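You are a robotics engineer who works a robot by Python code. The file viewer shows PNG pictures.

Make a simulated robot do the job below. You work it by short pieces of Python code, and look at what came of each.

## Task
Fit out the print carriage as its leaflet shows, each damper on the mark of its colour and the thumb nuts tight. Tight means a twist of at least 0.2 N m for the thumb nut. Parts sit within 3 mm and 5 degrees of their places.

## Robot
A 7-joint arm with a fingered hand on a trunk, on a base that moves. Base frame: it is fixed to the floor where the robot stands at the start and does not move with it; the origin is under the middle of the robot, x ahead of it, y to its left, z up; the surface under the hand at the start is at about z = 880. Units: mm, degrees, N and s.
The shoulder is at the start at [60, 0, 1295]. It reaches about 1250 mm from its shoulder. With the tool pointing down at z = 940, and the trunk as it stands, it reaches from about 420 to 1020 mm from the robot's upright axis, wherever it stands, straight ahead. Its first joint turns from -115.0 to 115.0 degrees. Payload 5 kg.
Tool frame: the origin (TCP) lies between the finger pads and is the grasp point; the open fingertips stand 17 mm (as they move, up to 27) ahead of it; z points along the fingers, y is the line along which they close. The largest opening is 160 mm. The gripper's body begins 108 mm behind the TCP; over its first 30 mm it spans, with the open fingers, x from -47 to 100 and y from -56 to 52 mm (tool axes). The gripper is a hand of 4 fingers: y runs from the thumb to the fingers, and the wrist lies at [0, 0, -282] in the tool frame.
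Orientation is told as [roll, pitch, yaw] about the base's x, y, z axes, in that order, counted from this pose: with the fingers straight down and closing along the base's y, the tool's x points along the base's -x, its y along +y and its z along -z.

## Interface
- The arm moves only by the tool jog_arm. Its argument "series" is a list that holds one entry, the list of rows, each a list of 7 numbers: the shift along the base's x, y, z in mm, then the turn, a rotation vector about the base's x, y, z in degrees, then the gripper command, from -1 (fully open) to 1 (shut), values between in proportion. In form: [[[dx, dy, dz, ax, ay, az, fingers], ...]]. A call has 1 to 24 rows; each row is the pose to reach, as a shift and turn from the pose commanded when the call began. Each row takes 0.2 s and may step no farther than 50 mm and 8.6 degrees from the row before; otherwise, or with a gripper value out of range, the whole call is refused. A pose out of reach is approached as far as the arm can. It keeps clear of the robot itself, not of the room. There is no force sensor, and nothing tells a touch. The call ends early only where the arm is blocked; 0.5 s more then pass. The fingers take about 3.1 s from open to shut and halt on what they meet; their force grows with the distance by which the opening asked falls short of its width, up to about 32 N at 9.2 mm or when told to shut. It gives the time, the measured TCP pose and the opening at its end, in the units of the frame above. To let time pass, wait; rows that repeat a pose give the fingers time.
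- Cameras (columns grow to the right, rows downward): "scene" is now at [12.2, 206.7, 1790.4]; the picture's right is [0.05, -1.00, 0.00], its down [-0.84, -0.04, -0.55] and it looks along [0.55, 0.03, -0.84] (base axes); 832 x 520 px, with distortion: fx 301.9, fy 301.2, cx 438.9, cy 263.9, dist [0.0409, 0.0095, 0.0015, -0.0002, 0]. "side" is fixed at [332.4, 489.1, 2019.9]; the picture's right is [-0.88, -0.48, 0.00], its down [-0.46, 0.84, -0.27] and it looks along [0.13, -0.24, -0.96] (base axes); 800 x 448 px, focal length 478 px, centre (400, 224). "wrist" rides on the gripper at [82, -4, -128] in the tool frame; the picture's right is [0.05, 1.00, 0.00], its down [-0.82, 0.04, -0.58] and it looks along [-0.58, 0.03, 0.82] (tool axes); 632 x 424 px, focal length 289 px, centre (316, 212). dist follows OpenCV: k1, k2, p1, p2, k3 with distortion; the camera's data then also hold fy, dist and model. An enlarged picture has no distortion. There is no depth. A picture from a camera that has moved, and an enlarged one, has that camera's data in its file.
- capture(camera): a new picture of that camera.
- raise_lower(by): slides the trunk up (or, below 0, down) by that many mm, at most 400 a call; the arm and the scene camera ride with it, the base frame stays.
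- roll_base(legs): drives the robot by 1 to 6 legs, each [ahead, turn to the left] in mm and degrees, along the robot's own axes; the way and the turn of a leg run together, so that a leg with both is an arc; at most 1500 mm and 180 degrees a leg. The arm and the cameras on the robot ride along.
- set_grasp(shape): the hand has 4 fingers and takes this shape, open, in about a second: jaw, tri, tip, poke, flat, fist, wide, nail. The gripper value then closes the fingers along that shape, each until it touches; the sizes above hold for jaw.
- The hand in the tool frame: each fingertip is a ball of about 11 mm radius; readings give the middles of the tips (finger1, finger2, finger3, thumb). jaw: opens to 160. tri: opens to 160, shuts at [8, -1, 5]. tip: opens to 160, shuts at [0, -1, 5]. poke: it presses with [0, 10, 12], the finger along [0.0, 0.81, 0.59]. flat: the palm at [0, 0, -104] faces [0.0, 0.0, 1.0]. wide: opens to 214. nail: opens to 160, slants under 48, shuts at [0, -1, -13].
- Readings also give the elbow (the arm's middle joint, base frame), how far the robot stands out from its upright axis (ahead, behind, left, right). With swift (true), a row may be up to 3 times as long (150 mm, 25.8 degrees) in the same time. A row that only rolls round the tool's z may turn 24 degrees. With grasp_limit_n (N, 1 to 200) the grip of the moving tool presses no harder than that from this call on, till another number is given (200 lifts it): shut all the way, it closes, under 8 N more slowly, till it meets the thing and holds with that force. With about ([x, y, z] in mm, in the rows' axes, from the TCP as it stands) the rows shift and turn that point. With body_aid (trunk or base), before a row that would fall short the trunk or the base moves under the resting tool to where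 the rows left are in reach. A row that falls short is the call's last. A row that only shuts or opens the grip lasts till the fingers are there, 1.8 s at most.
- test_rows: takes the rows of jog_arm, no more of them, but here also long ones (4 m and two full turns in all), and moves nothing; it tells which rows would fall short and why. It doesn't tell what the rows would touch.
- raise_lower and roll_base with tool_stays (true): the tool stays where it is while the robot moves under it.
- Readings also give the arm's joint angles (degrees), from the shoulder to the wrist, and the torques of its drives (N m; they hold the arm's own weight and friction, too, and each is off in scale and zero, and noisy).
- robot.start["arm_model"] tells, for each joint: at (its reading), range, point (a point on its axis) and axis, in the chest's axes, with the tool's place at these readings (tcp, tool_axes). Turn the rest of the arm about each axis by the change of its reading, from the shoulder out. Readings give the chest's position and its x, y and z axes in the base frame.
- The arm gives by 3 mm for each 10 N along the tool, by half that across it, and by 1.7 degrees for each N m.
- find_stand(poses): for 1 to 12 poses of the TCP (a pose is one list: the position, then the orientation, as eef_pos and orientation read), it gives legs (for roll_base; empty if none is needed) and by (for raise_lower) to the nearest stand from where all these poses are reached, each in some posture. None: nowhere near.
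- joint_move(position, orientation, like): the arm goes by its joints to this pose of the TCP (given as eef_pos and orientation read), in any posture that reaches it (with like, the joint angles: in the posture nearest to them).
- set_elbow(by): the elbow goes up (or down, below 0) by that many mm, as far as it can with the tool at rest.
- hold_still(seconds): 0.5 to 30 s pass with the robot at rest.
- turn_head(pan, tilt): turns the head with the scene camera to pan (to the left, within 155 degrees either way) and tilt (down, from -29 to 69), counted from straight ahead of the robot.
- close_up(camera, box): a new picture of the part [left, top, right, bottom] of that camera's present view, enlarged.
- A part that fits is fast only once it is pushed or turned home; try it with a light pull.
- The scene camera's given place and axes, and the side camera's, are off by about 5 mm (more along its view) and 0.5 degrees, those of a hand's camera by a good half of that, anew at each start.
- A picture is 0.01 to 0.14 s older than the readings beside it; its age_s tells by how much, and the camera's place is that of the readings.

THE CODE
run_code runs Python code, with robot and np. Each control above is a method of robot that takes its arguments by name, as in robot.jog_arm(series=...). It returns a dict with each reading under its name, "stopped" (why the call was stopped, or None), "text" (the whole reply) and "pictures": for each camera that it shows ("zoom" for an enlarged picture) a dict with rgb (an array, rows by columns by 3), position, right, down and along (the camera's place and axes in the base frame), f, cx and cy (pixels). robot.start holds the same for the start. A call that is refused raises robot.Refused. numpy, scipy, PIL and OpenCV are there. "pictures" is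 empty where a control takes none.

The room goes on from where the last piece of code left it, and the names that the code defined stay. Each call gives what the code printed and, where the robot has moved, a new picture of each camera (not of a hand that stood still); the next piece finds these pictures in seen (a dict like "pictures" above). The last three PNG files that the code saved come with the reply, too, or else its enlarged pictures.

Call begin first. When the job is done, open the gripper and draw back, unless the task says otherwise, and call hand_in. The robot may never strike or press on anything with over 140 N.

Request:
begin()

```text
The code runs in /workdir/runs/start0.
t: 0.0
eef_pos: [637.2, -50.1, 1173.2]
orientation: [0.1, 0.1, 0.1]
gripper_width: 160.0
shape: jaw
fingertips: [[29.7, 89.7, 6.6], [0.1, 89.7, 6.4], [-30.2, 90.7, 6.3], [0.1, -92.0, 3.6]]
joint angles: [22.5, 22.1, 21.0, 113.4, -10.7, 46.3, -85.5]
joint torques: [-3.22, -26.33, 3.8, -13.47, 0.33, 0.2, -0.39]
elbow: [272.6, -72.7, 1743.4]
trunk travel left (down, up): [-650.0, 340.0]
robot x, y, heading: [-1.4, -2.7, -0.2]
stands out: [693.0, 310.0, 350.0, 350.0]
chest position: [0.4, -0.4, 1294.8]
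chest axes: [[1.0, 0.0, -0.0001], [0.0, 1.0, 0.0], [0.0001, 0.0, 1.0]]
head pan, tilt: [2.7, 56.7]
at 0 s; pictures: scene, wrist, side
```

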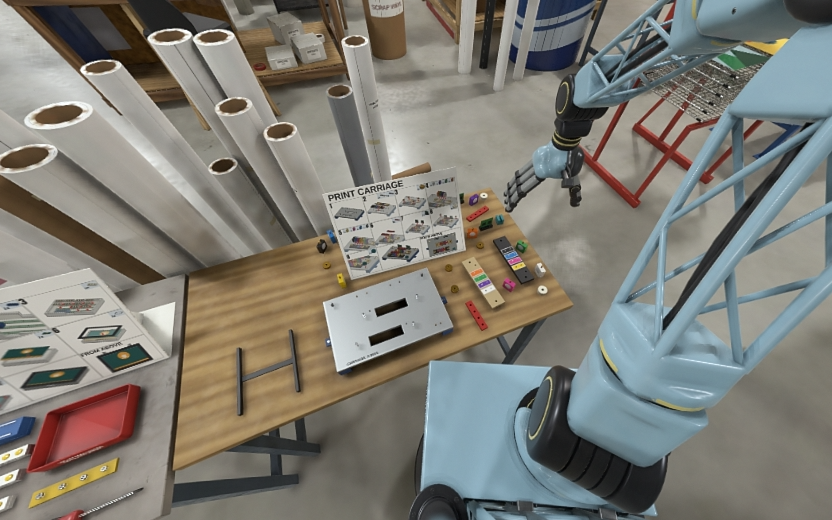

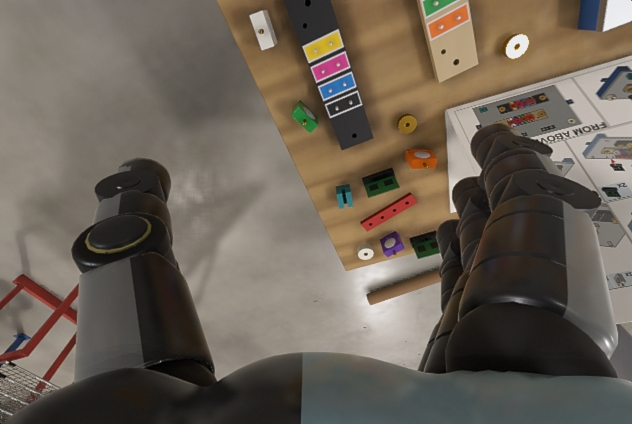

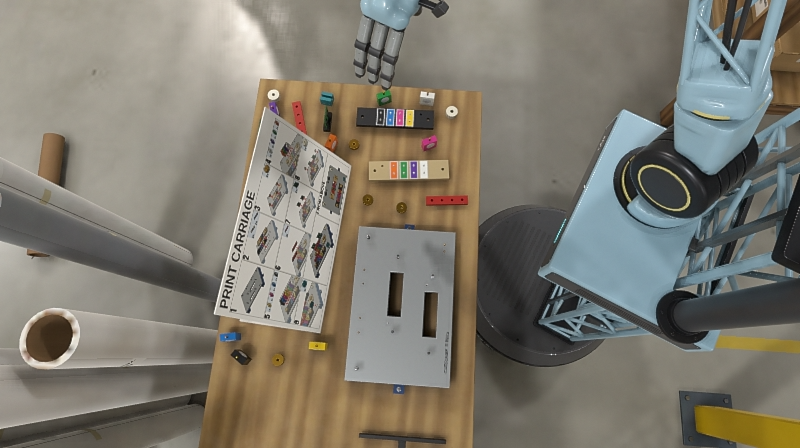

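```python
r=robot.close_up(camera="scene", box=[320,160,475,285])
print(r['text'])
print(robot.start.keys())
print(robot.start['arm_model'])
from PIL import Image
def save(p,name):
    Image.fromarray(p['rgb']).save(name)
print({k:(v if k!='rgb' else v.shape) for k,v in r['pictures']['zoom'].items()})
for c in robot.start['pictures']:
    print(c,{k:(v if k!='rgb' else v.shape) for k,v in robot.start['pictures'][c].items()})
```

```text
4.15 times; it has an f, cx and cy of its own
dict_keys(['stopped', 'text', 't', 'eef_pos', 'orientation', 'gripper_width', 'shape', 'fingertips', 'joint angles', 'joint torques', 'elbow', 'trunk travel left (down, up)', 'robot x, y, heading', 'stands out', 'chest position', 'chest axes', 'head pan, tilt', 'pictures', 'arm_model'])
{'at': [22.48, 22.11, 21.03, 113.39, -10.67, 46.33, -85.48], 'range': [[-112.0, 112.0], [-18.0, 155.0], [-147.0, 147.0], [2.0, 147.0], [-164.0, 164.0], [-115.0, 115.0], [-172.0, 172.0]], 'point': [[59.9, 0.0, -99.9], [59.9, 0.0, 0.1], [112.0, -21.6, 138.8], [273.9, -71.9, 447.4], [410.1, -69.0, 376.4], [636.1, -50.9, 160.1], [636.2, -50.8, 90.1]], 'axis': [[0.0001, 0.0, -1.0], [0.3824, 0.924, 0.0001], [0.3477, -0.1439, 0.9265], [0.0498, 0.9896, 0.1351], [0.7213, 0.0579, -0.6902], [-0.079, 0.9969, 0.0011], [0.0004, 0.0011, -1.0]], 'slides': [False, False, False, False, False, False, False], 'tcp': [636.3, -50.6, -121.6], 'tool_axes': [[-1.0, -0.0002, -0.0004], [-0.0002, 1.0, 0.0011], [0.0004, 0.0011, -1.0]]}
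{'position': array([  12.2,  206.7, 1790.4]), 'right': array([ 0.0471, -0.9989,  0.    ]), 'down': array([-0.8353, -0.0394, -0.5483]), 'along': array([ 0.5477,  0.0258, -0.8363]), 'f': 1253.6, 'cx': 586.0, 'cy': 430.7, 'age_s': 0.019, 'rgb': (518, 832, 3)}
scene {'position': array([  12.2,  206.7, 1790.4]), 'right': array([ 0.0471, -0.9989,  0.    ]), 'down': array([-0.8353, -0.0394, -0.5483]), 'along': array([ 0.5477,  0.0258, -0.8363]), 'f': 301.9, 'cx': 438.9, 'cy': 263.9, 'fy': 301.2, 'dist': array([ 0.0409,  0.0095,  0.0015, -0.0002,  0.    ]), 'model': 'radial', 'age_s': 0.019, 'rgb': (520, 832, 3)}
wrist {'position': array([ 555.4,  -55.3, 1300.8]), 'right': array([-0.052 ,  0.9987,  0.0017]), 'down': array([0.8162, 0.0415, 0.5762]), 'along': array([ 0.5754,  0.0314, -0.8173]), 'f': 288.9, 'cx': 316.0, 'cy': 212.0, 'age_s': 0.028, 'rgb': (424, 632, 3)}
side {'position': array([ 332.4,  489.1, 2019.9]), 'right': array([-0.878 , -0.4786,  0.    ]), 'down': array([-0.4605,  0.8447, -0.2728]), 'along': array([ 0.1306, -0.2395, -0.9621]), 'f': 477.7, 'cx': 400.0, 'cy': 224.0, 'age_s': 0.024, 'rgb': (448, 800, 3)}
at 0 s; pictures: 002_zoom.png
```

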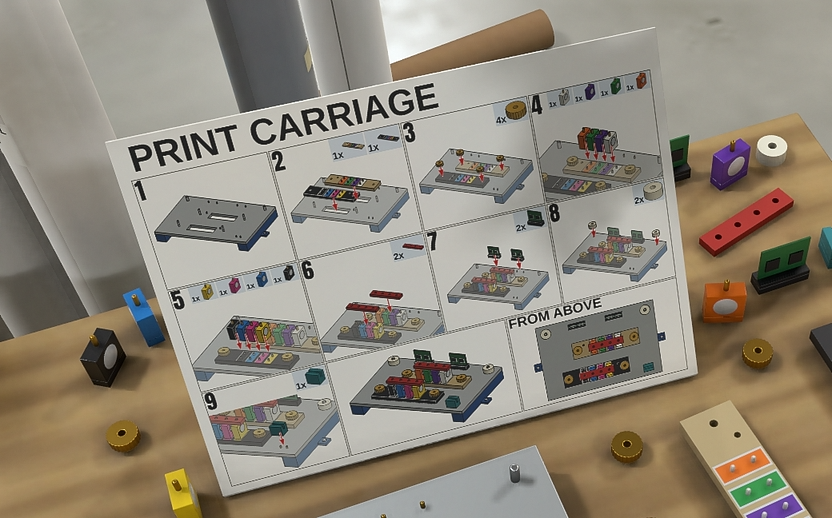

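```python
def zoom(cam,box,name,scale=1):
    r=robot.close_up(camera=cam, box=box)
    p=r['pictures']['zoom']
    im=Image.fromarray(p['rgb'])
    if scale!=1: im=im.resize((int(im.width*scale),int(im.height*scale)),Image.LANCZOS)
    im.save(name)
    print(r['text'],p['f'])
    return p
zoom("scene",[325,180,405,230],'a.png',1.5)
zoom("scene",[390,172,470,222],'b.png',1.5)
zoom("scene",[335,222,425,282],'c.png',1.5)
```

```text
10.36 times; it has an f, cx and cy of its own 3127.0
10.39 times; it has an f, cx and cy of its own 3137.0
8.62 times; it has an f, cx and cy of its own 2603.1
at 0 s; pictures: a.png, b.png, c.png
```

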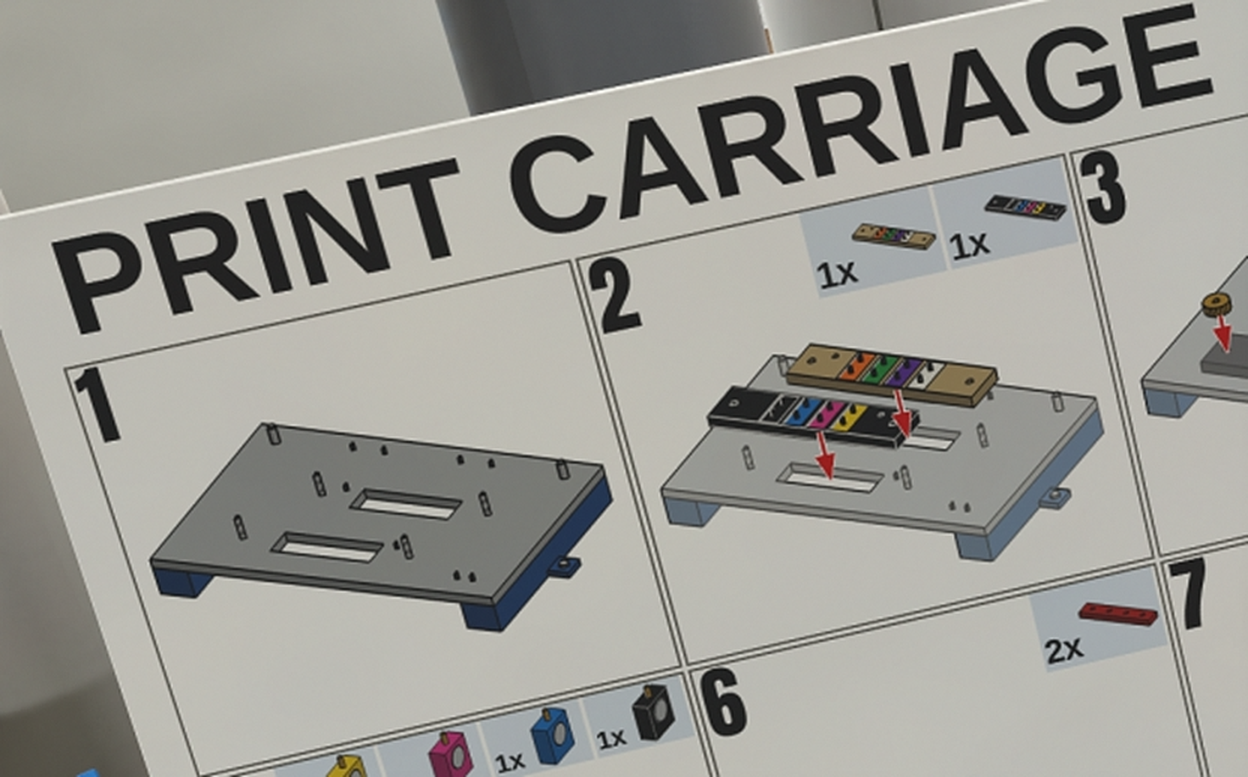

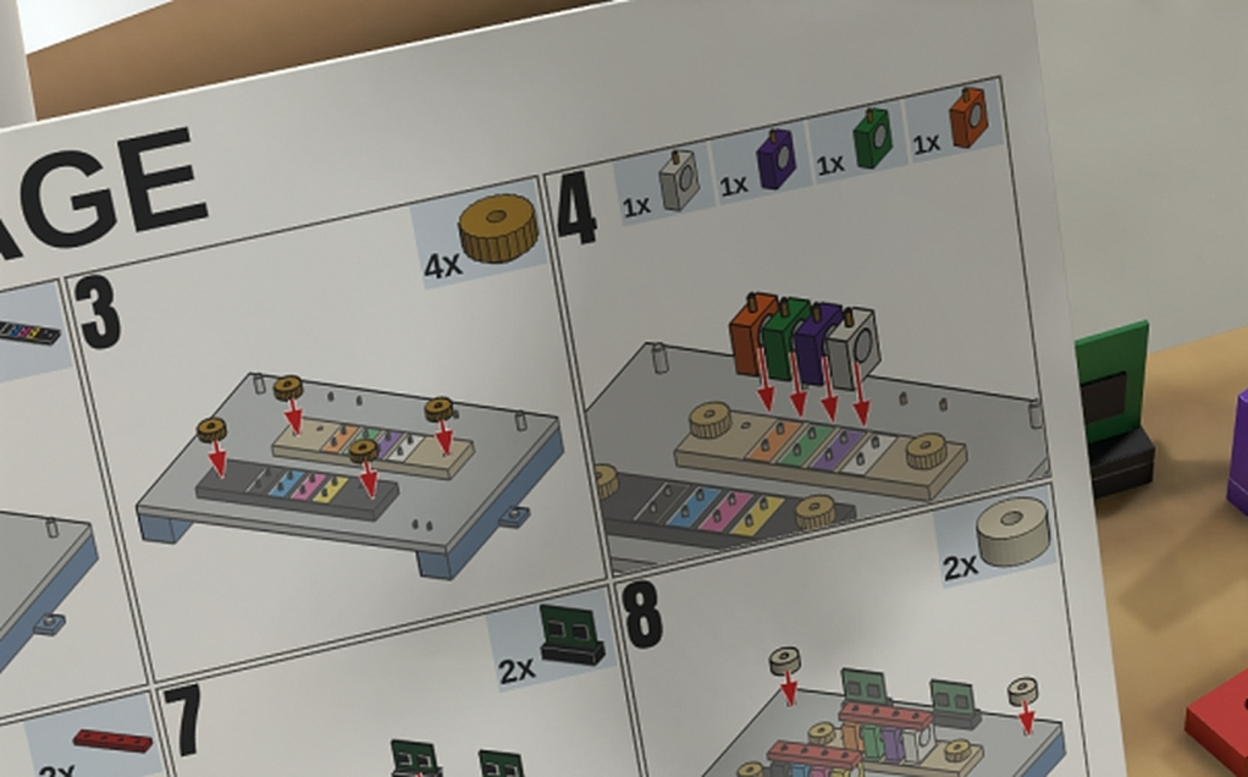

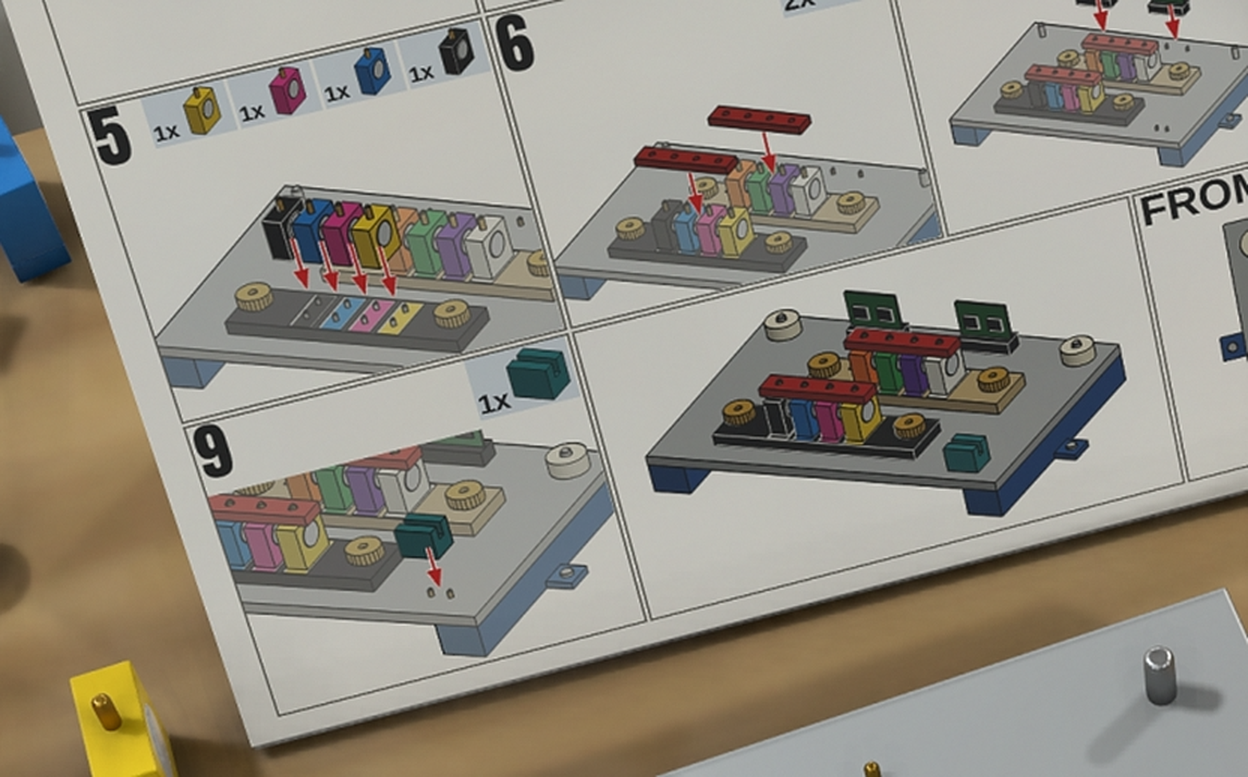

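```python
zoom("scene",[398,200,473,262],'a.png',1.5)
zoom("scene",[440,180,560,340],'b.png',1.5)
zoom("scene",[315,260,465,380],'c.png',1.5)
```

```text
8.35 times; it has an f, cx and cy of its own 2520.0
3.24 times; it has an f, cx and cy of its own 978.7
4.34 times; it has an f, cx and cy of its own 1311.0
at 0 s; pictures: a.png, b.png, c.png
```

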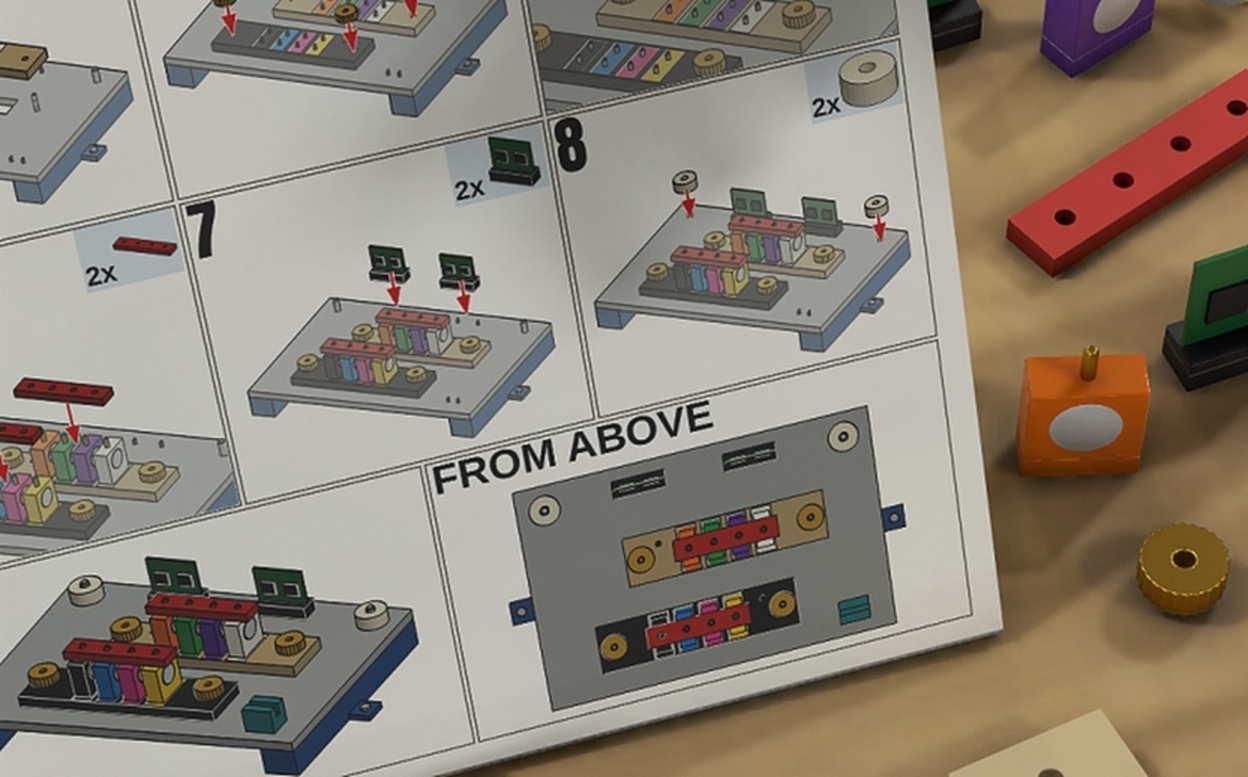

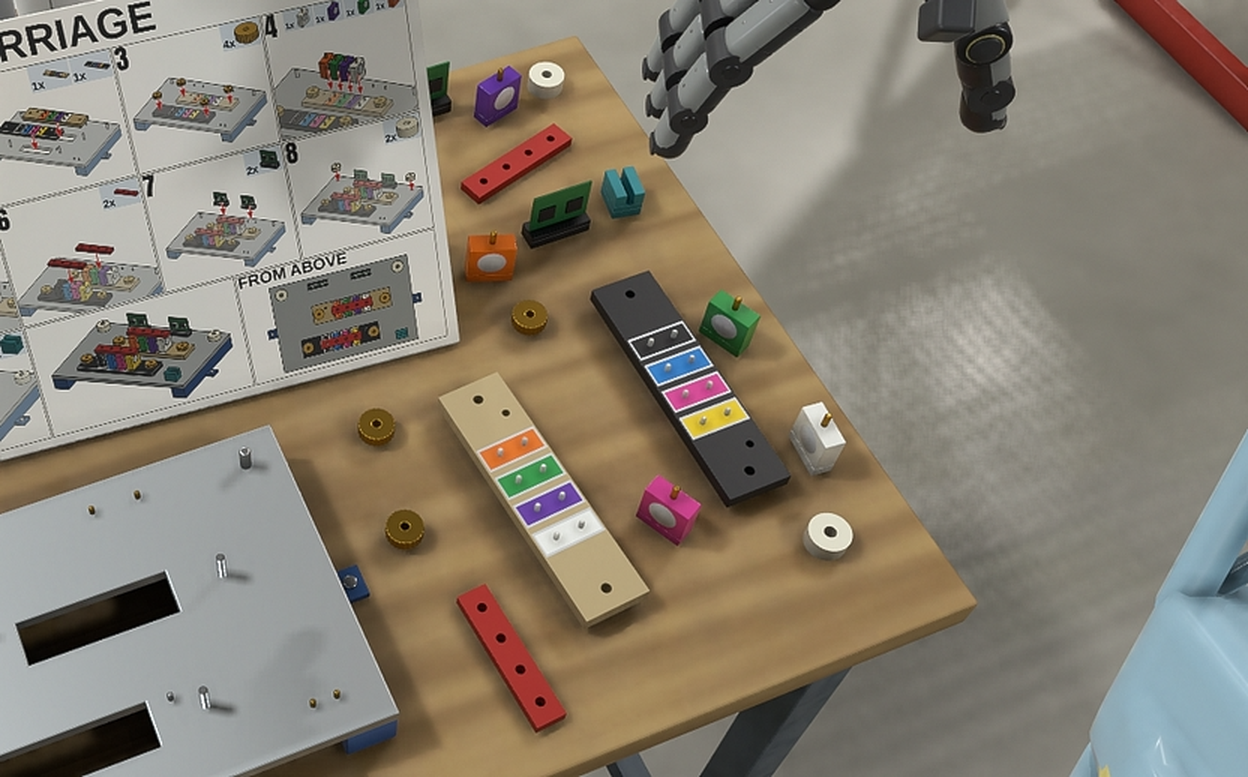

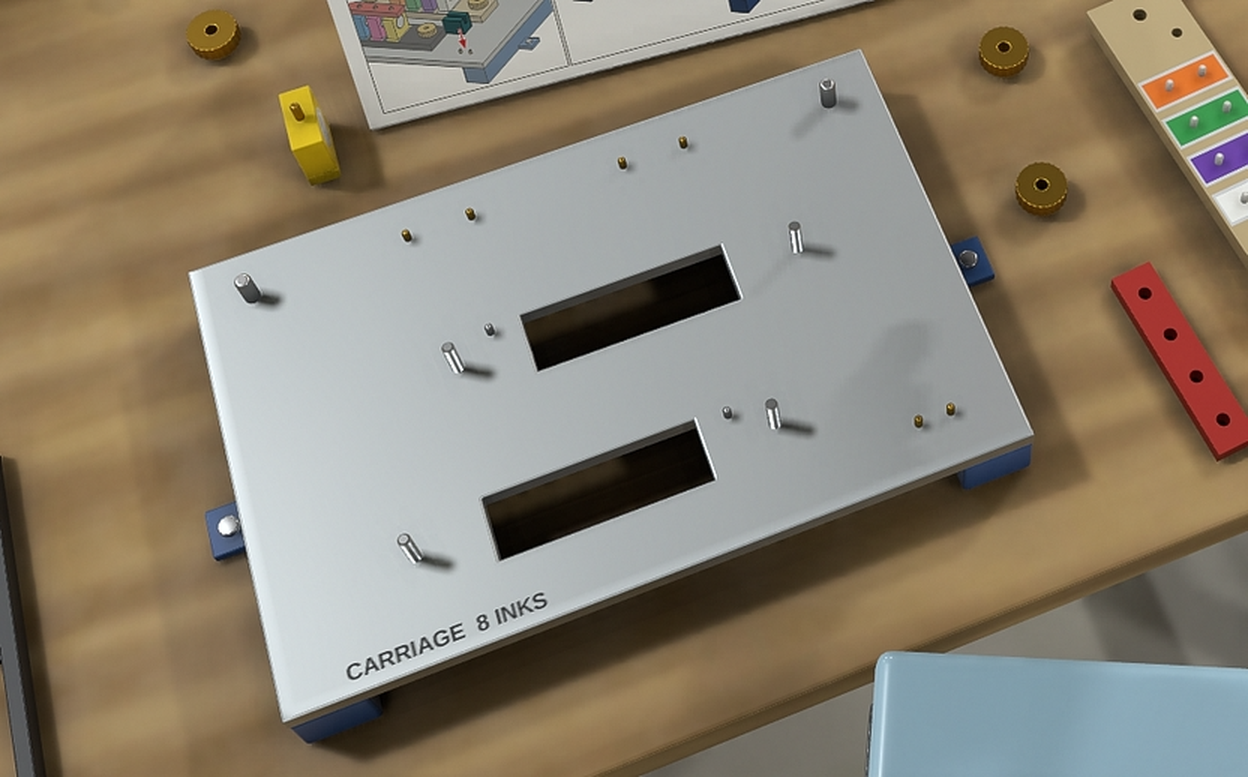

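```python
import time
zs1=zoom("side",[250,70,490,230],'a.png',1.5)
zs2=zoom("side",[300,215,500,400],'b.png',1.5)
zs3=zoom("side",[200,300,350,400],'c.png',1.5)
```

```text
2.80 times; it has an f, cx and cy of its own 1337.5
2.42 times; it has an f, cx and cy of its own 1156.7
4.48 times; it has an f, cx and cy of its own 2139.9
at 0 s; pictures: a.png, b.png, c.png
```

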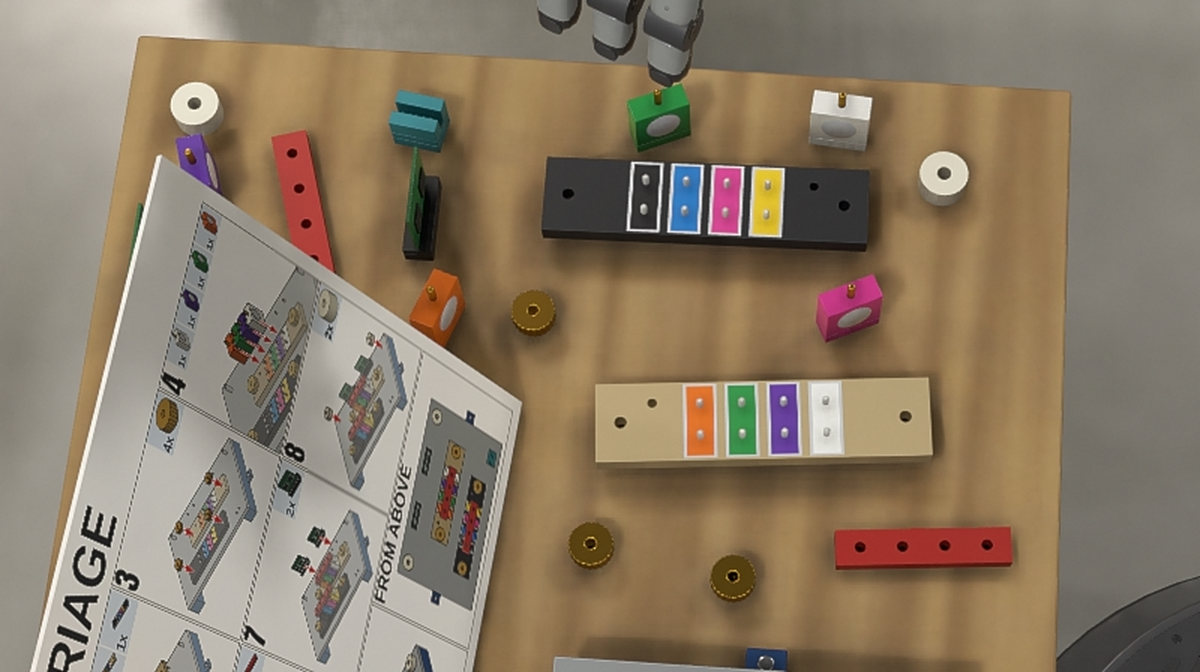

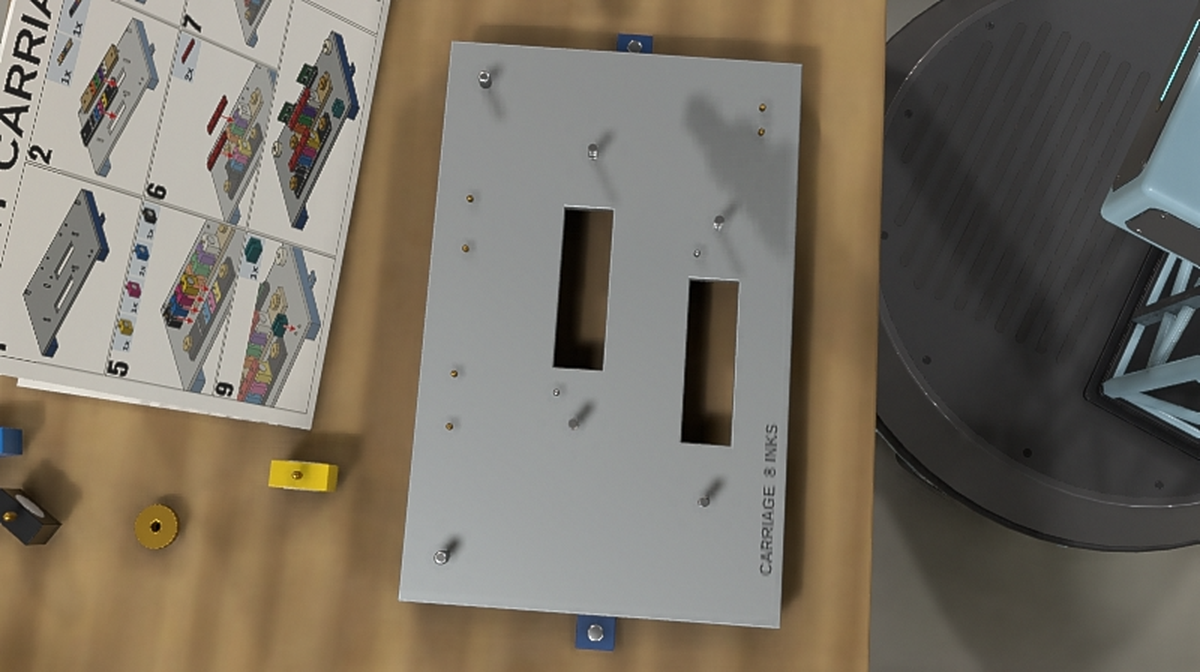

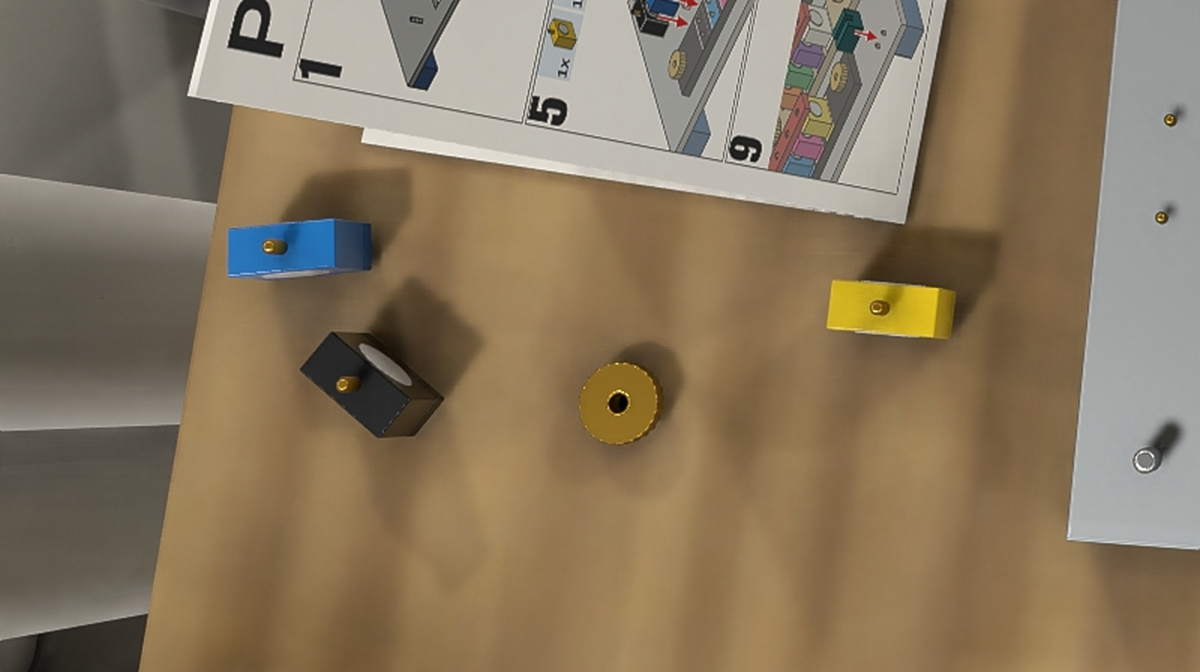

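```python
import cv2
from scipy.spatial.transform import Rotation as Rot
np.set_printoptions(precision=2,suppress=True,linewidth=150)
def zz(cam,box):
    return robot.close_up(camera=cam, box=box)['pictures']['zoom']
zc1=zz("scene",[440,180,560,340]); zc2=zz("scene",[315,260,465,380])
def ray(p,u,v):
    if 'dist' in p and p.get('dist') is not None and np.any(p['dist']):
        K=np.array([[p['f'],0,p['cx']],[0,p.get('fy',p['f']),p['cy']],[0,0,1]])
        x,y=cv2.undistortPoints(np.array([[[u,v]]],float),K,np.array(p['dist'])).ravel()
    else:
        x=(u-p['cx'])/p['f']; y=(v-p['cy'])/p['f']
    d=np.array(p['right'])*x+np.array(p['down'])*y+np.array(p['along'])
    return np.array(p['position'],float),d/np.linalg.norm(d)
def onz(p,u,v,z):
    o,d=ray(p,u,v); return o+d*(z-o[2])/d[2]
def tri(rays):
    A=np.zeros((3,3));b=np.zeros(3)
    for o,d in rays:
        M=np.eye(3)-np.outer(d,d);A+=M;b+=M@o
    x=np.linalg.solve(A,b)
    return x,[float(np.linalg.norm(np.cross(x-o,d))) for o,d in rays]
def proj(p,X):
    X=np.atleast_2d(X)-np.array(p['position'])
    z=X@np.array(p['along'])
    return np.stack([p['cx']+p['f']*(X@np.array(p['right']))/z,p['cy']+p['f']*(X@np.array(p['down']))/z],-1)
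def T(n,a,ua,b,ub):
    x,e=tri([ray(a,ua[0]/1.5,ua[1]/1.5),ray(b,ub[0]/1.5,ub[1]/1.5)]); print(n,x,np.round(e,1)); return x
T('plate back left',zc2,(190,272),zs2,(399,600))
T('plate back right',zc2,(861,50),zs2,(452,42))
T('plate front right',zc2,(1033,434),zs2,(801,65))
T('plate front left',zc2,(283,722),zs2,(779,628))
T('axle L top',zc2,(243,281),zs2,(440,557))
T('axle R top',zc2,(828,85),zs2,(485,77))
T('stud back L',zc2,(449,348),zs2,(573,424))
T('stud back R',zc2,(795,227),zs2,(593,149))
T('stud front L',zc2,(405,540),zs2,(704,502))
T('stud front R',zc2,(771,404),zs2,(719,220))
T('tan c1',zc1,(439,396),zs1,(596,456))
T('tan c2',zc1,(498,373),zs1,(596,384))
T('tan c3',zc1,(648,590),zs1,(929,377))
T('tan c4',zc1,(588,620),zs1,(932,455))
T('blk h1',zc1,(630,294),zs1,(568,193))
T('blk h2',zc1,(749,470),zs1,(844,205))
T('nut1',zc1,(530,314),zs1,(533,310))
T('nut2',zc1,(376,424),zs1,(591,543))
T('nut3',zc1,(405,526),zs1,(733,576))
T('roller1',zc1,(547,73),zs1,(194,103))
T('roller2',zc1,(831,532),zs1,(944,173))
T('table c1',zc1,(577,37),zs1,(139,37))
T('table c2',zc1,(976,603),zs1,(1070,92))
T('bar1 h',zc1,(482,607),zs1,(860,547))
T('bar1 h',zc1,(540,702),zs1,(987,545))
T('green top',zc1,(738,299),zs1,(658,92))
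T('white top',zc1,(828,416),zs1,(842,95))
T('pink top',zc1,(677,487),zs1,(852,285))
T('leaflet br',zc1,(459,342),zs1,(521,402))
```

```text
plate back left [415.69 585.55 933.86] [1.7 1.7]
plate back right [560.77 271.44 929.36] [2.4 2.4]
plate front right [353.74 177.61 932.81] [2.7 2.7]
plate front left [209.66 491.63 935.44] [2.2 2.2]
axle L top [405.15 552.08 949.61] [2.2 2.2]
axle R top [526.77 285.18 948.72] [2.3 2.3]
stud back L [373.18 447.36 955.49] [1.9 1.9]
stud back R [443.38 294.23 954.35] [2.2 2.2]
stud front L [283.18 449.8  955.56] [2. 2.]
stud front R [353.08 296.79 956.11] [2.5 2.5]
tan c1 [603.39 151.58 913.64] [4.1 4.1]
tan c2 [627.88 109.28 909.08] [3. 3.]
tan c3 [454.41  13.27 915.04] [3.6 3.6]
tan c4 [431.06  54.61 913.02] [2.5 2.5]
blk h1 [705.36   7.99 909.48] [3.4 3.4]
blk h2 [552.26 -64.5  911.77] [3.6 3.6]
nut1 [686.77  83.72 903.97] [3.1 3.1]
nut2 [581.52 196.91 905.97] [3.1 3.1]
nut3 [498.9  174.9  906.75] [2.8 2.8]
roller1 [944.75  62.21 902.85] [2.7 2.7]
roller2 [ 509.76 -117.46  904.14] [3.5 3.5]
table c1 [1013.65   30.56  881.39] [2.8 2.8]
table c2 [ 467.5  -213.26  890.69] [4.2 4.2]
bar1 h [442.63 122.37 902.29] [2.9 2.9]
bar1 h [377.63  85.79 902.3 ] [3.1 3.1]
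green top [681.26 -64.04 939.18] [3.5 3.5]
white top [ 582.49 -116.01  938.23] [3.7 3.7]
pink top [517.82  -5.43 942.44] [3.4 3.4]
leaflet br [665.65 136.27 894.03] [3.4 3.4]
at 0 s; pictures: 012_zoom.png, 013_zoom.png
```

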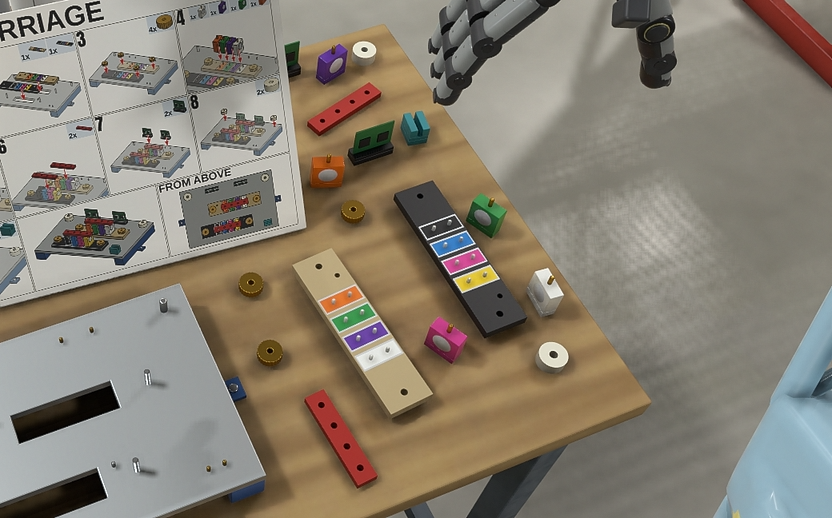

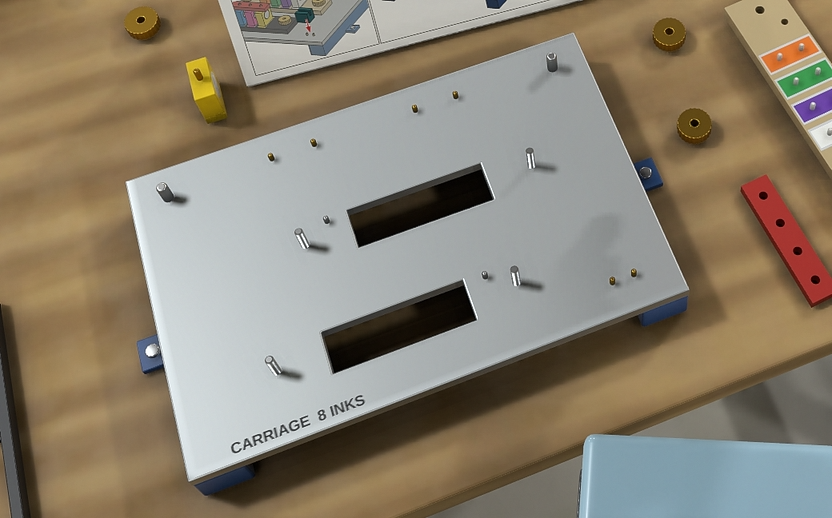

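```python
R0=np.diag([-1.,1,-1])
def Rm(o): return Rot.from_euler('xyz',o,degrees=True).as_matrix()@R0
def eul(R): return Rot.from_matrix(R@R0.T).as_euler('xyz',degrees=True)
S={'r':robot.start,'g':-1.0}
def upd(r):
    if 'eef_pos' in r: S['r']=r
    if r.get('stopped'): print('STOPPED:',r['stopped'])
    return r
def pos(): return np.array(S['r']['eef_pos'],float)
def ori(): return np.array(S['r']['orientation'],float)
def st():
    r=S['r']; print('t',r['t'],'pos',r['eef_pos'],'ori',r['orientation'],'w',r['gripper_width'],'q',r['joint angles'],'tq',r['joint torques'])
def gv(w): return float(np.clip(1-2*w/160.,-1,1))
def jog(rows,**k):
    rows=[[float(x) for x in r] for r in rows]
    r=upd(robot.jog_arm(series=[rows],**k)); S['g']=rows[-1][6]; return r
zs4=zz("side",[200,90,380,345]); zc4=zz("scene",[315,160,475,290])
Image.fromarray(zs4['rgb']).save('a.png');Image.fromarray(zc4['rgb']).save('b.png')
r=upd(robot.set_grasp(shape='tip')); print(r['text'])
r=jog([[0,0,0,0,0,0,gv(36)]]*2); print(r['text'])
```

```text
t: 0.9
eef_pos: [637.3, -50.0, 1173.3]
orientation: [0.1, 0.1, 0.1]
gripper_width: 160.0
shape: tip
fingertips: [[29.7, 124.0, -13.4], [0.1, 89.7, 6.4], [-29.8, 123.5, -14.0], [-0.1, -92.9, 4.0]]
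joint angles: [22.5, 22.1, 21.0, 113.4, -10.7, 46.3, -85.5]
joint torques: [-1.83, -26.63, 4.6, -15.16, 0.32, 0.04, -0.26]
elbow: [272.6, -72.7, 1743.4]
trunk travel left (down, up): [-650.0, 340.0]
robot x, y, heading: [-1.4, -2.7, -0.2]
stands out: [693.0, 310.0, 350.0, 350.0]
chest position: [0.4, -0.4, 1294.8]
chest axes: [[1.0, 0.0, -0.0001], [0.0, 1.0, 0.0], [0.0001, 0.0, 1.0]]
head pan, tilt: [2.7, 56.7]
t: 4.0
eef_pos: [637.3, -50.1, 1173.2]
orientation: [0.1, 0.1, 0.1]
gripper_width: 37.2
shape: tip
fingertips: [[30.0, 125.3, -15.6], [-0.4, 27.6, 5.4], [-30.6, 124.8, -14.7], [0.2, -30.9, 4.1]]
joint angles: [22.5, 22.1, 21.0, 113.4, -10.7, 46.3, -85.5]
joint torques: [-2.69, -26.59, 3.78, -14.63, 0.46, 0.11, -0.28]
elbow: [272.6, -72.7, 1743.4]
joints allow a turn about the tool's z of: [320.0, -130.0]
trunk travel left (down, up): [-650.0, 340.0]
robot x, y, heading: [-1.4, -2.7, -0.2]
stands out: [693.0, 310.0, 350.0, 350.0]
chest position: [0.4, -0.4, 1294.8]
chest axes: [[1.0, 0.0, -0.0001], [0.0, 1.0, 0.0], [0.0001, 0.0, 1.0]]
head pan, tilt: [2.7, 56.7]
at 4 s; pictures: scene, wrist, side, a.png, b.png
```

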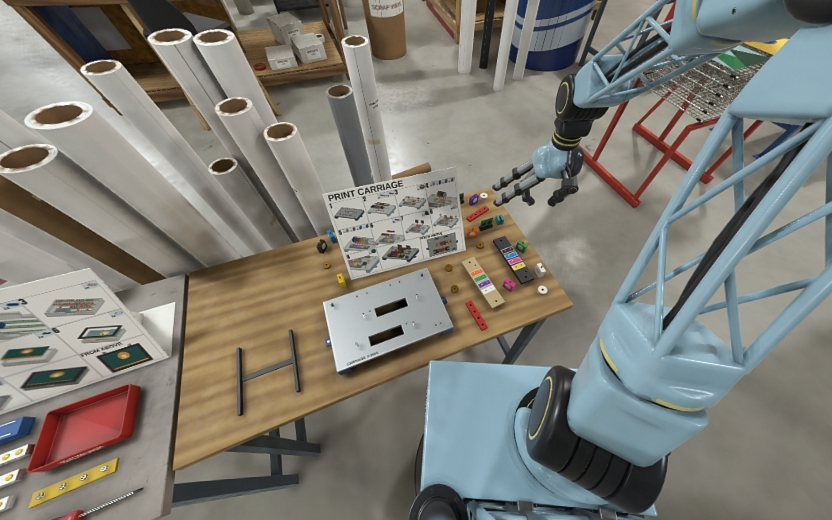

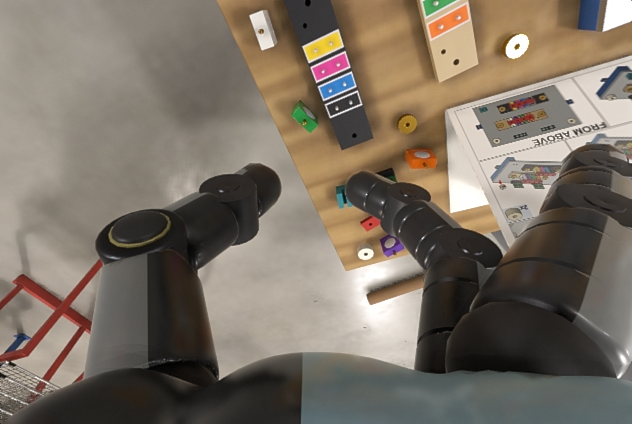

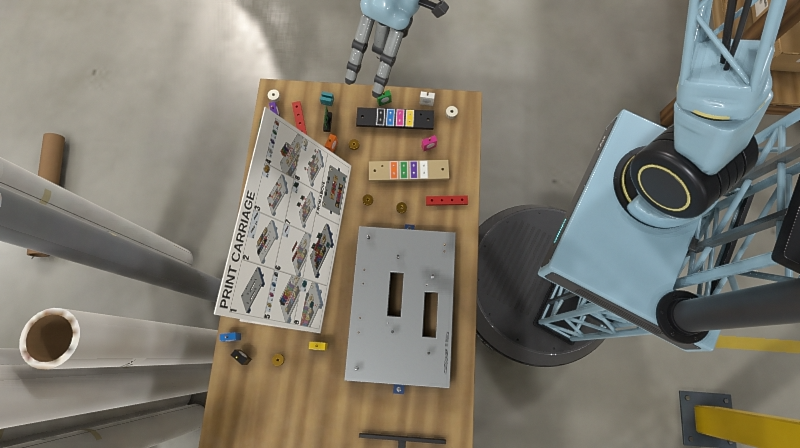

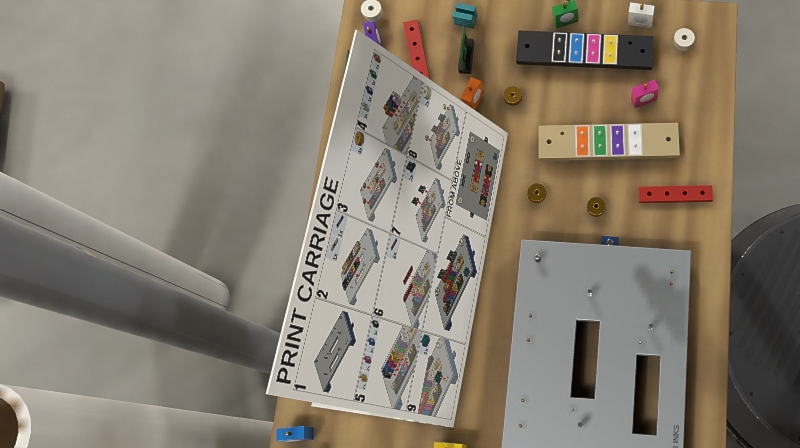

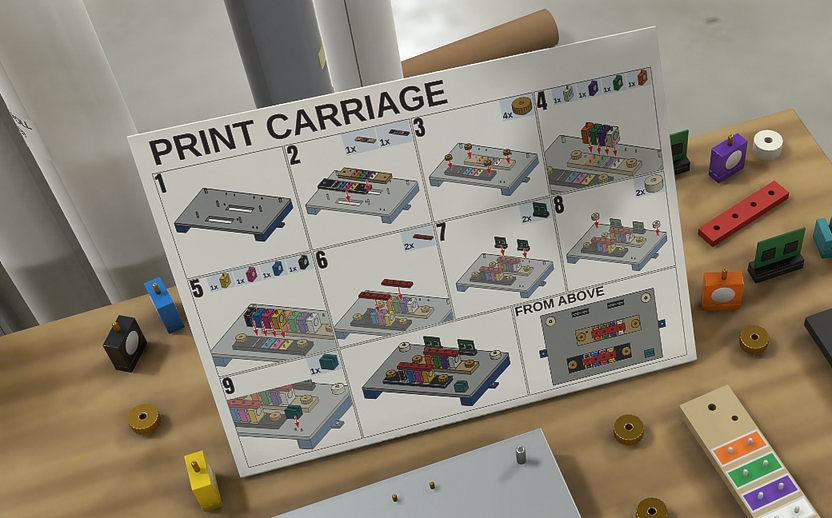

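```python
def T1(n,a,ua,b,ub):
    x,e=tri([ray(a,*ua),ray(b,*ub)]); print(n,x,np.round(e,1)); return x
LF=[T1('TL',zc4,(128,135),zs4,(266,394)),T1('TR',zc4,(655,27),zs4,(355,30)),T1('BR',zc4,(696,359),zs4,(508,133)),T1('BL',zc4,(243,476),zs4,(452,427))]
T1('blue',zc4,(158,287),zs4,(291,433))
T1('purple',zc4,(730,137),zs4,(369,27))
T1('orange',zc4,(724,271),zs4,(471,88))
zoom("scene",[485,135,605,215],'a.png',1)
zoom("side",[320,0,470,100],'b.png',1)
```

```text
TL [ 661.94  580.87 1153.46] [0.6 0.6]
TR [ 810.45  189.26 1148.35] [2.3 2.3]
BR [664.09 136.99 897.5 ] [3.3 3.3]
BL [521.75 527.41 895.42] [1.4 1.4]
blue [687.25 628.18 942.08] [0.9 0.9]
purple [909.16 105.04 939.22] [4.4 4.4]
orange [731.75 115.66 941.28] [2. 2.]
6.50 times; it has an f, cx and cy of its own 1961.4
4.48 times; it has an f, cx and cy of its own 2139.9
at 4 s; pictures: a.png, b.png
```

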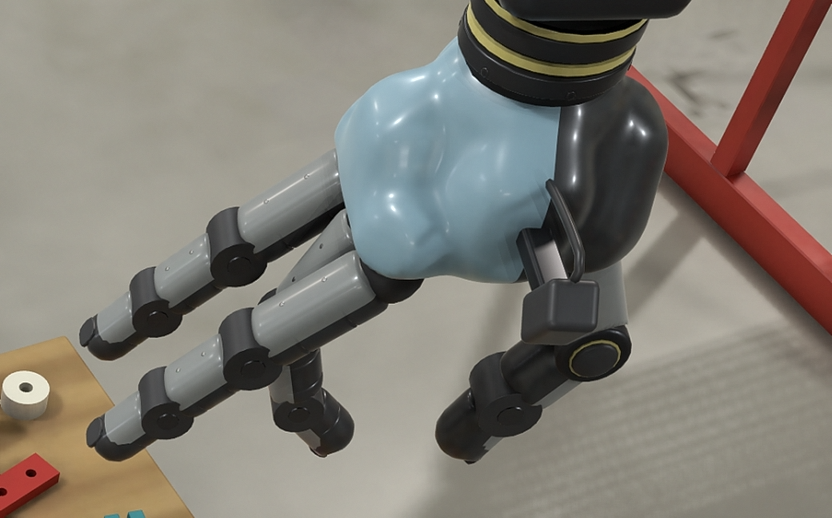

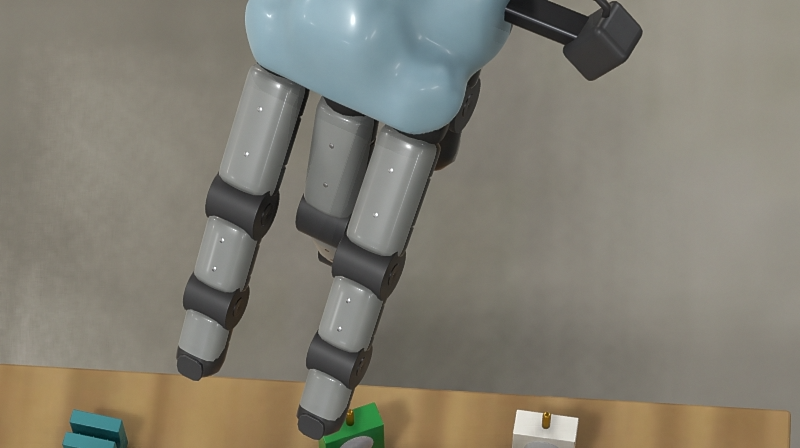

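```python
S['cp']=pos(); S['cR']=Rm(ori())
def resync():
    S['cp']=pos(); S['cR']=Rm(ori())
def rows_to(p,R,g,step=40,astep=7.5,p0=None,Rs=None,yawpath=None):
    p0=S['cp'] if p0 is None else p0; Rs=S['cR'] if Rs is None else Rs
    dp=np.array(p,float)-p0
    rv=Rot.from_matrix(R@Rs.T).as_rotvec(degrees=True)
    n=max(1,int(np.ceil(max(np.linalg.norm(dp)/step,np.linalg.norm(rv)/astep)-1e-9)))
    return [(p0+dp*i/n,Rot.from_rotvec(rv*i/n,degrees=True).as_matrix()@Rs,g) for i in range(1,n+1)]
def run(path,**k):
    r=None
    for i in range(0,len(path),22):
        ch=path[i:i+22]
        rows=[list(p-S['cp'])+list(Rot.from_matrix(R@S['cR'].T).as_rotvec(degrees=True))+[g] for p,R,g in ch]
        r=jog(rows,**k)
        S['cp']=np.array(ch[-1][0]); S['cR']=ch[-1][1]
        if r.get('stopped') or 'short' in r['text'] or 'block' in r['text']:
            print('!!',r['text']); resync(); raise RuntimeError('move stopped')
    return r
def move(p=None,o=None,g=None,step=40,astep=7.5,hold=0,**k):
    p=S['cp'] if p is None else np.array(p,float)
    g=S['g'] if g is None else g
    if o is None: path=rows_to(p,S['cR'],g,step,astep)
    else:
        if np.isscalar(o): o=[0,0,o]
        if np.shape(o)==(3,3): path=rows_to(p,o,g,step,astep)
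        else:
            # go by yaw as a continuous number
            e0=eul(S['cR']); y0=S.get('yaw',e0[2]); y0=e0[2]+360*np.round((y0-e0[2])/360); e0[2]=y0
            o=np.array(o,float); dp=p-S['cp']
            n=max(1,int(np.ceil(max(np.linalg.norm(dp)/step,(abs(o[2]-e0[2])+np.linalg.norm(o[:2]-e0[:2]))/astep)-1e-9)))
            path=[(S['cp']+dp*i/n,Rm(e0+(o-e0)*i/n),g) for i in range(1,n+1)]
            S['yaw']=o[2]
    path+= [path[-1]]*hold
    return run(path,**k)
def mosaic(cam='wrist',n=2):
    W,H={'wrist':(632,424),'side':(800,448)}[cam]
    out=[]
    for j in range(n):
        for i in range(n):
            out.append(zz(cam,[round(W*i/n),round(H*j/n),round(W*(i+1)/n),round(H*(j+1)/n)]))
    return out
def tiny(): Image.fromarray(np.zeros((8,8,3),np.uint8)).save('t.png')
CAL=[]
def calshot():
    ms=mosaic('wrist',2); CAL.append(dict(p=pos(),R=Rm(ori()),cp=S['cp'].copy(),cR=S['cR'].copy(),ms=ms)); st()
move([540,40,1080],0,g=-1); calshot()
print({k:(v if k!='rgb' else v.shape) for k,v in CAL[-1]['ms'][0].items()})
move(o=60); calshot()
move([560,20,1050],o=-60); calshot()
tiny()
```

```text
t 5.5 pos [539.9, 39.5, 1078.3] ori [-0.1, -0.1, 0.0] w 107.6 q [12.4, 22.4, 19.5, 130.0, -15.2, 29.5, -71.0] tq [-2.83, -24.37, 2.95, -10.03, 0.4, 0.09, -0.48]
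{'position': array([ 458.3,   34.7, 1205.8]), 'right': array([-0.05,  1.  ,  0.  ]), 'down': array([0.81, 0.04, 0.58]), 'along': array([ 0.58,  0.03, -0.82]), 'f': 577.9, 'cx': 632.0, 'cy': 424.0, 'age_s': 0.052, 'rgb': (424, 632, 3)}
t 8.0 pos [538.1, 39.2, 1079.4] ori [-0.1, 0.0, 59.9] w 160.0 q [25.3, 25.0, 34.7, 130.1, -27.5, 31.8, -119.3] tq [-3.5, -22.37, 6.5, -9.1, 0.36, -0.01, -0.09]
t 11.6 pos [558.5, 20.5, 1050.6] ori [-0.2, 0.0, -60.4] w 160.0 q [0.2, 25.8, 2.9, 127.8, -2.6, 26.6, -24.8] tq [-3.74, -24.49, 1.38, -10.0, 0.31, -0.17, -0.23]
at 12 s; pictures: scene, wrist, side, t.png
```

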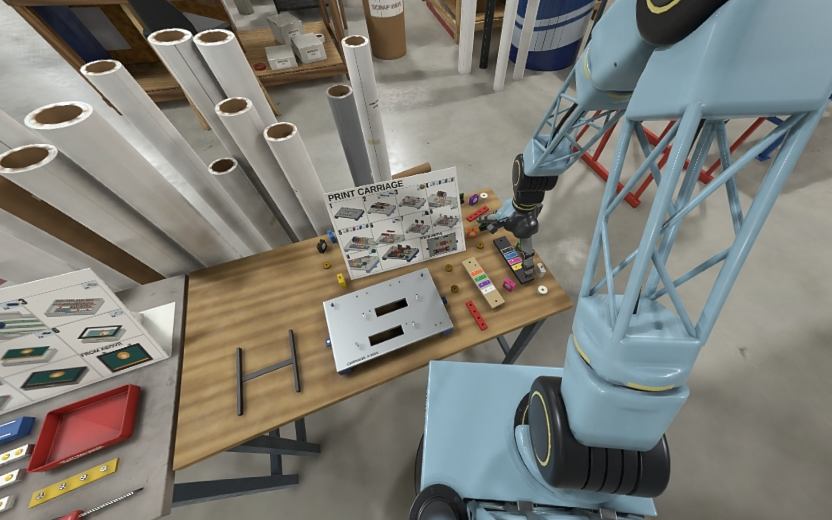

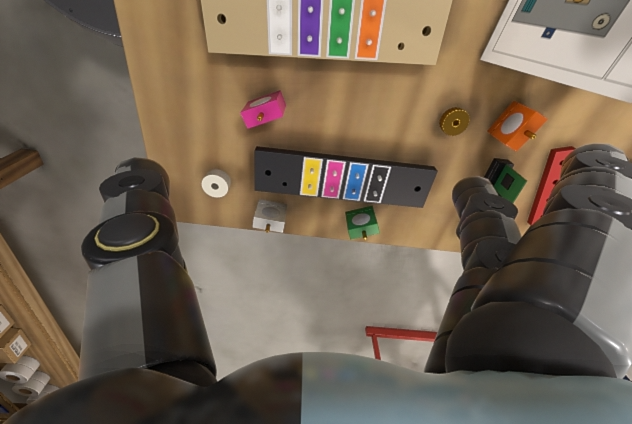

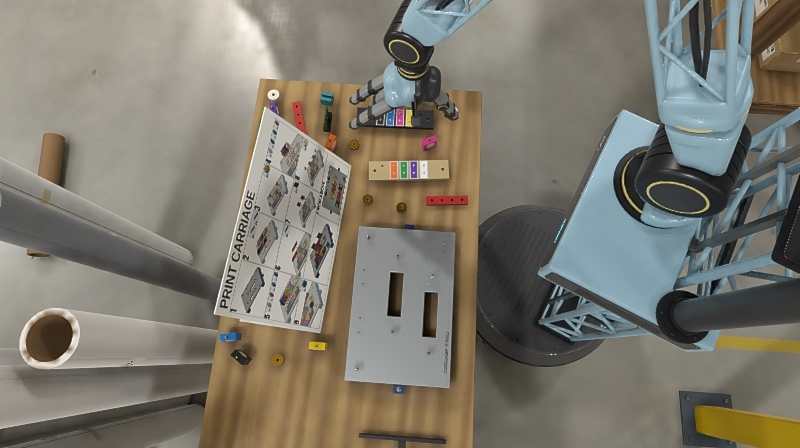

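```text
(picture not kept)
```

```python
def settle(n=2):
    return run([(S['cp'],S['cR'],S['g'])]*n)
for p,o in [([570,90,1070],[0,0,-120]),([600,40,1050],[0,0,-180]),([540,100,1010],[0,0,-65]),([530,20,1010],[0,0,-10]),([480,0,1080],[0,20,25]),([520,-30,1040],[0,0,85]),([520,-20,1120],[15,0,40])]:
    move(p,o,hold=1); calshot()
tiny()
```

```text
t 13.8 pos [568.5, 89.0, 1071.3] ori [0.1, -0.1, -120.3] w 160.0 q [-20.9, 25.3, -12.7, 125.3, 10.5, 30.4, 30.7] tq [-3.98, -27.1, -1.01, -10.13, 0.35, -0.18, -0.23]
t 15.7 pos [599.4, 40.0, 1048.4] ori [-0.1, -0.4, 179.9] w 160.0 q [-26.6, 31.6, -26.9, 121.8, 26.3, 32.6, 70.6] tq [-4.43, -28.08, -4.53, -9.16, 0.08, -0.16, -0.4]
t 19.2 pos [539.5, 99.6, 1010.3] ori [0.1, -0.3, -64.8] w 160.0 q [-9.3, 29.7, 3.1, 129.5, -5.1, 20.7, -8.4] tq [-2.88, -27.1, 0.55, -8.8, 0.28, -0.14, -0.14]
t 21.3 pos [528.8, 20.5, 1009.8] ori [-0.1, -0.2, -10.1] w 160.0 q [12.4, 29.7, 16.9, 132.4, -24.6, 20.6, -54.3] tq [-2.8, -25.92, 2.35, -5.9, 0.15, -0.29, -0.24]
t 23.4 pos [479.9, -0.5, 1080.1] ori [-0.1, 19.9, 24.9] w 160.0 q [21.8, 28.4, 30.9, 126.5, -25.8, 51.5, -86.4] tq [-2.95, -24.38, 5.65, -8.64, 0.2, 1.27, -0.28]
t 26.2 pos [519.2, -30.1, 1039.6] ori [-0.1, -0.2, 85.1] w 160.0 q [40.5, 31.2, 42.3, 133.5, -44.2, 29.9, -137.5] tq [-4.16, -22.6, 7.52, -7.94, 0.23, 0.28, -0.05]
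t 28.5 pos [520.0, -19.8, 1120.9] ori [14.9, -0.2, 40.1] w 160.0 q [48.6, 27.9, 47.6, 125.1, -12.9, 46.4, -122.9] tq [-2.05, -21.74, 7.97, -10.45, 0.74, 0.64, -0.34]
at 28 s; pictures: scene, wrist, side, t.png
```

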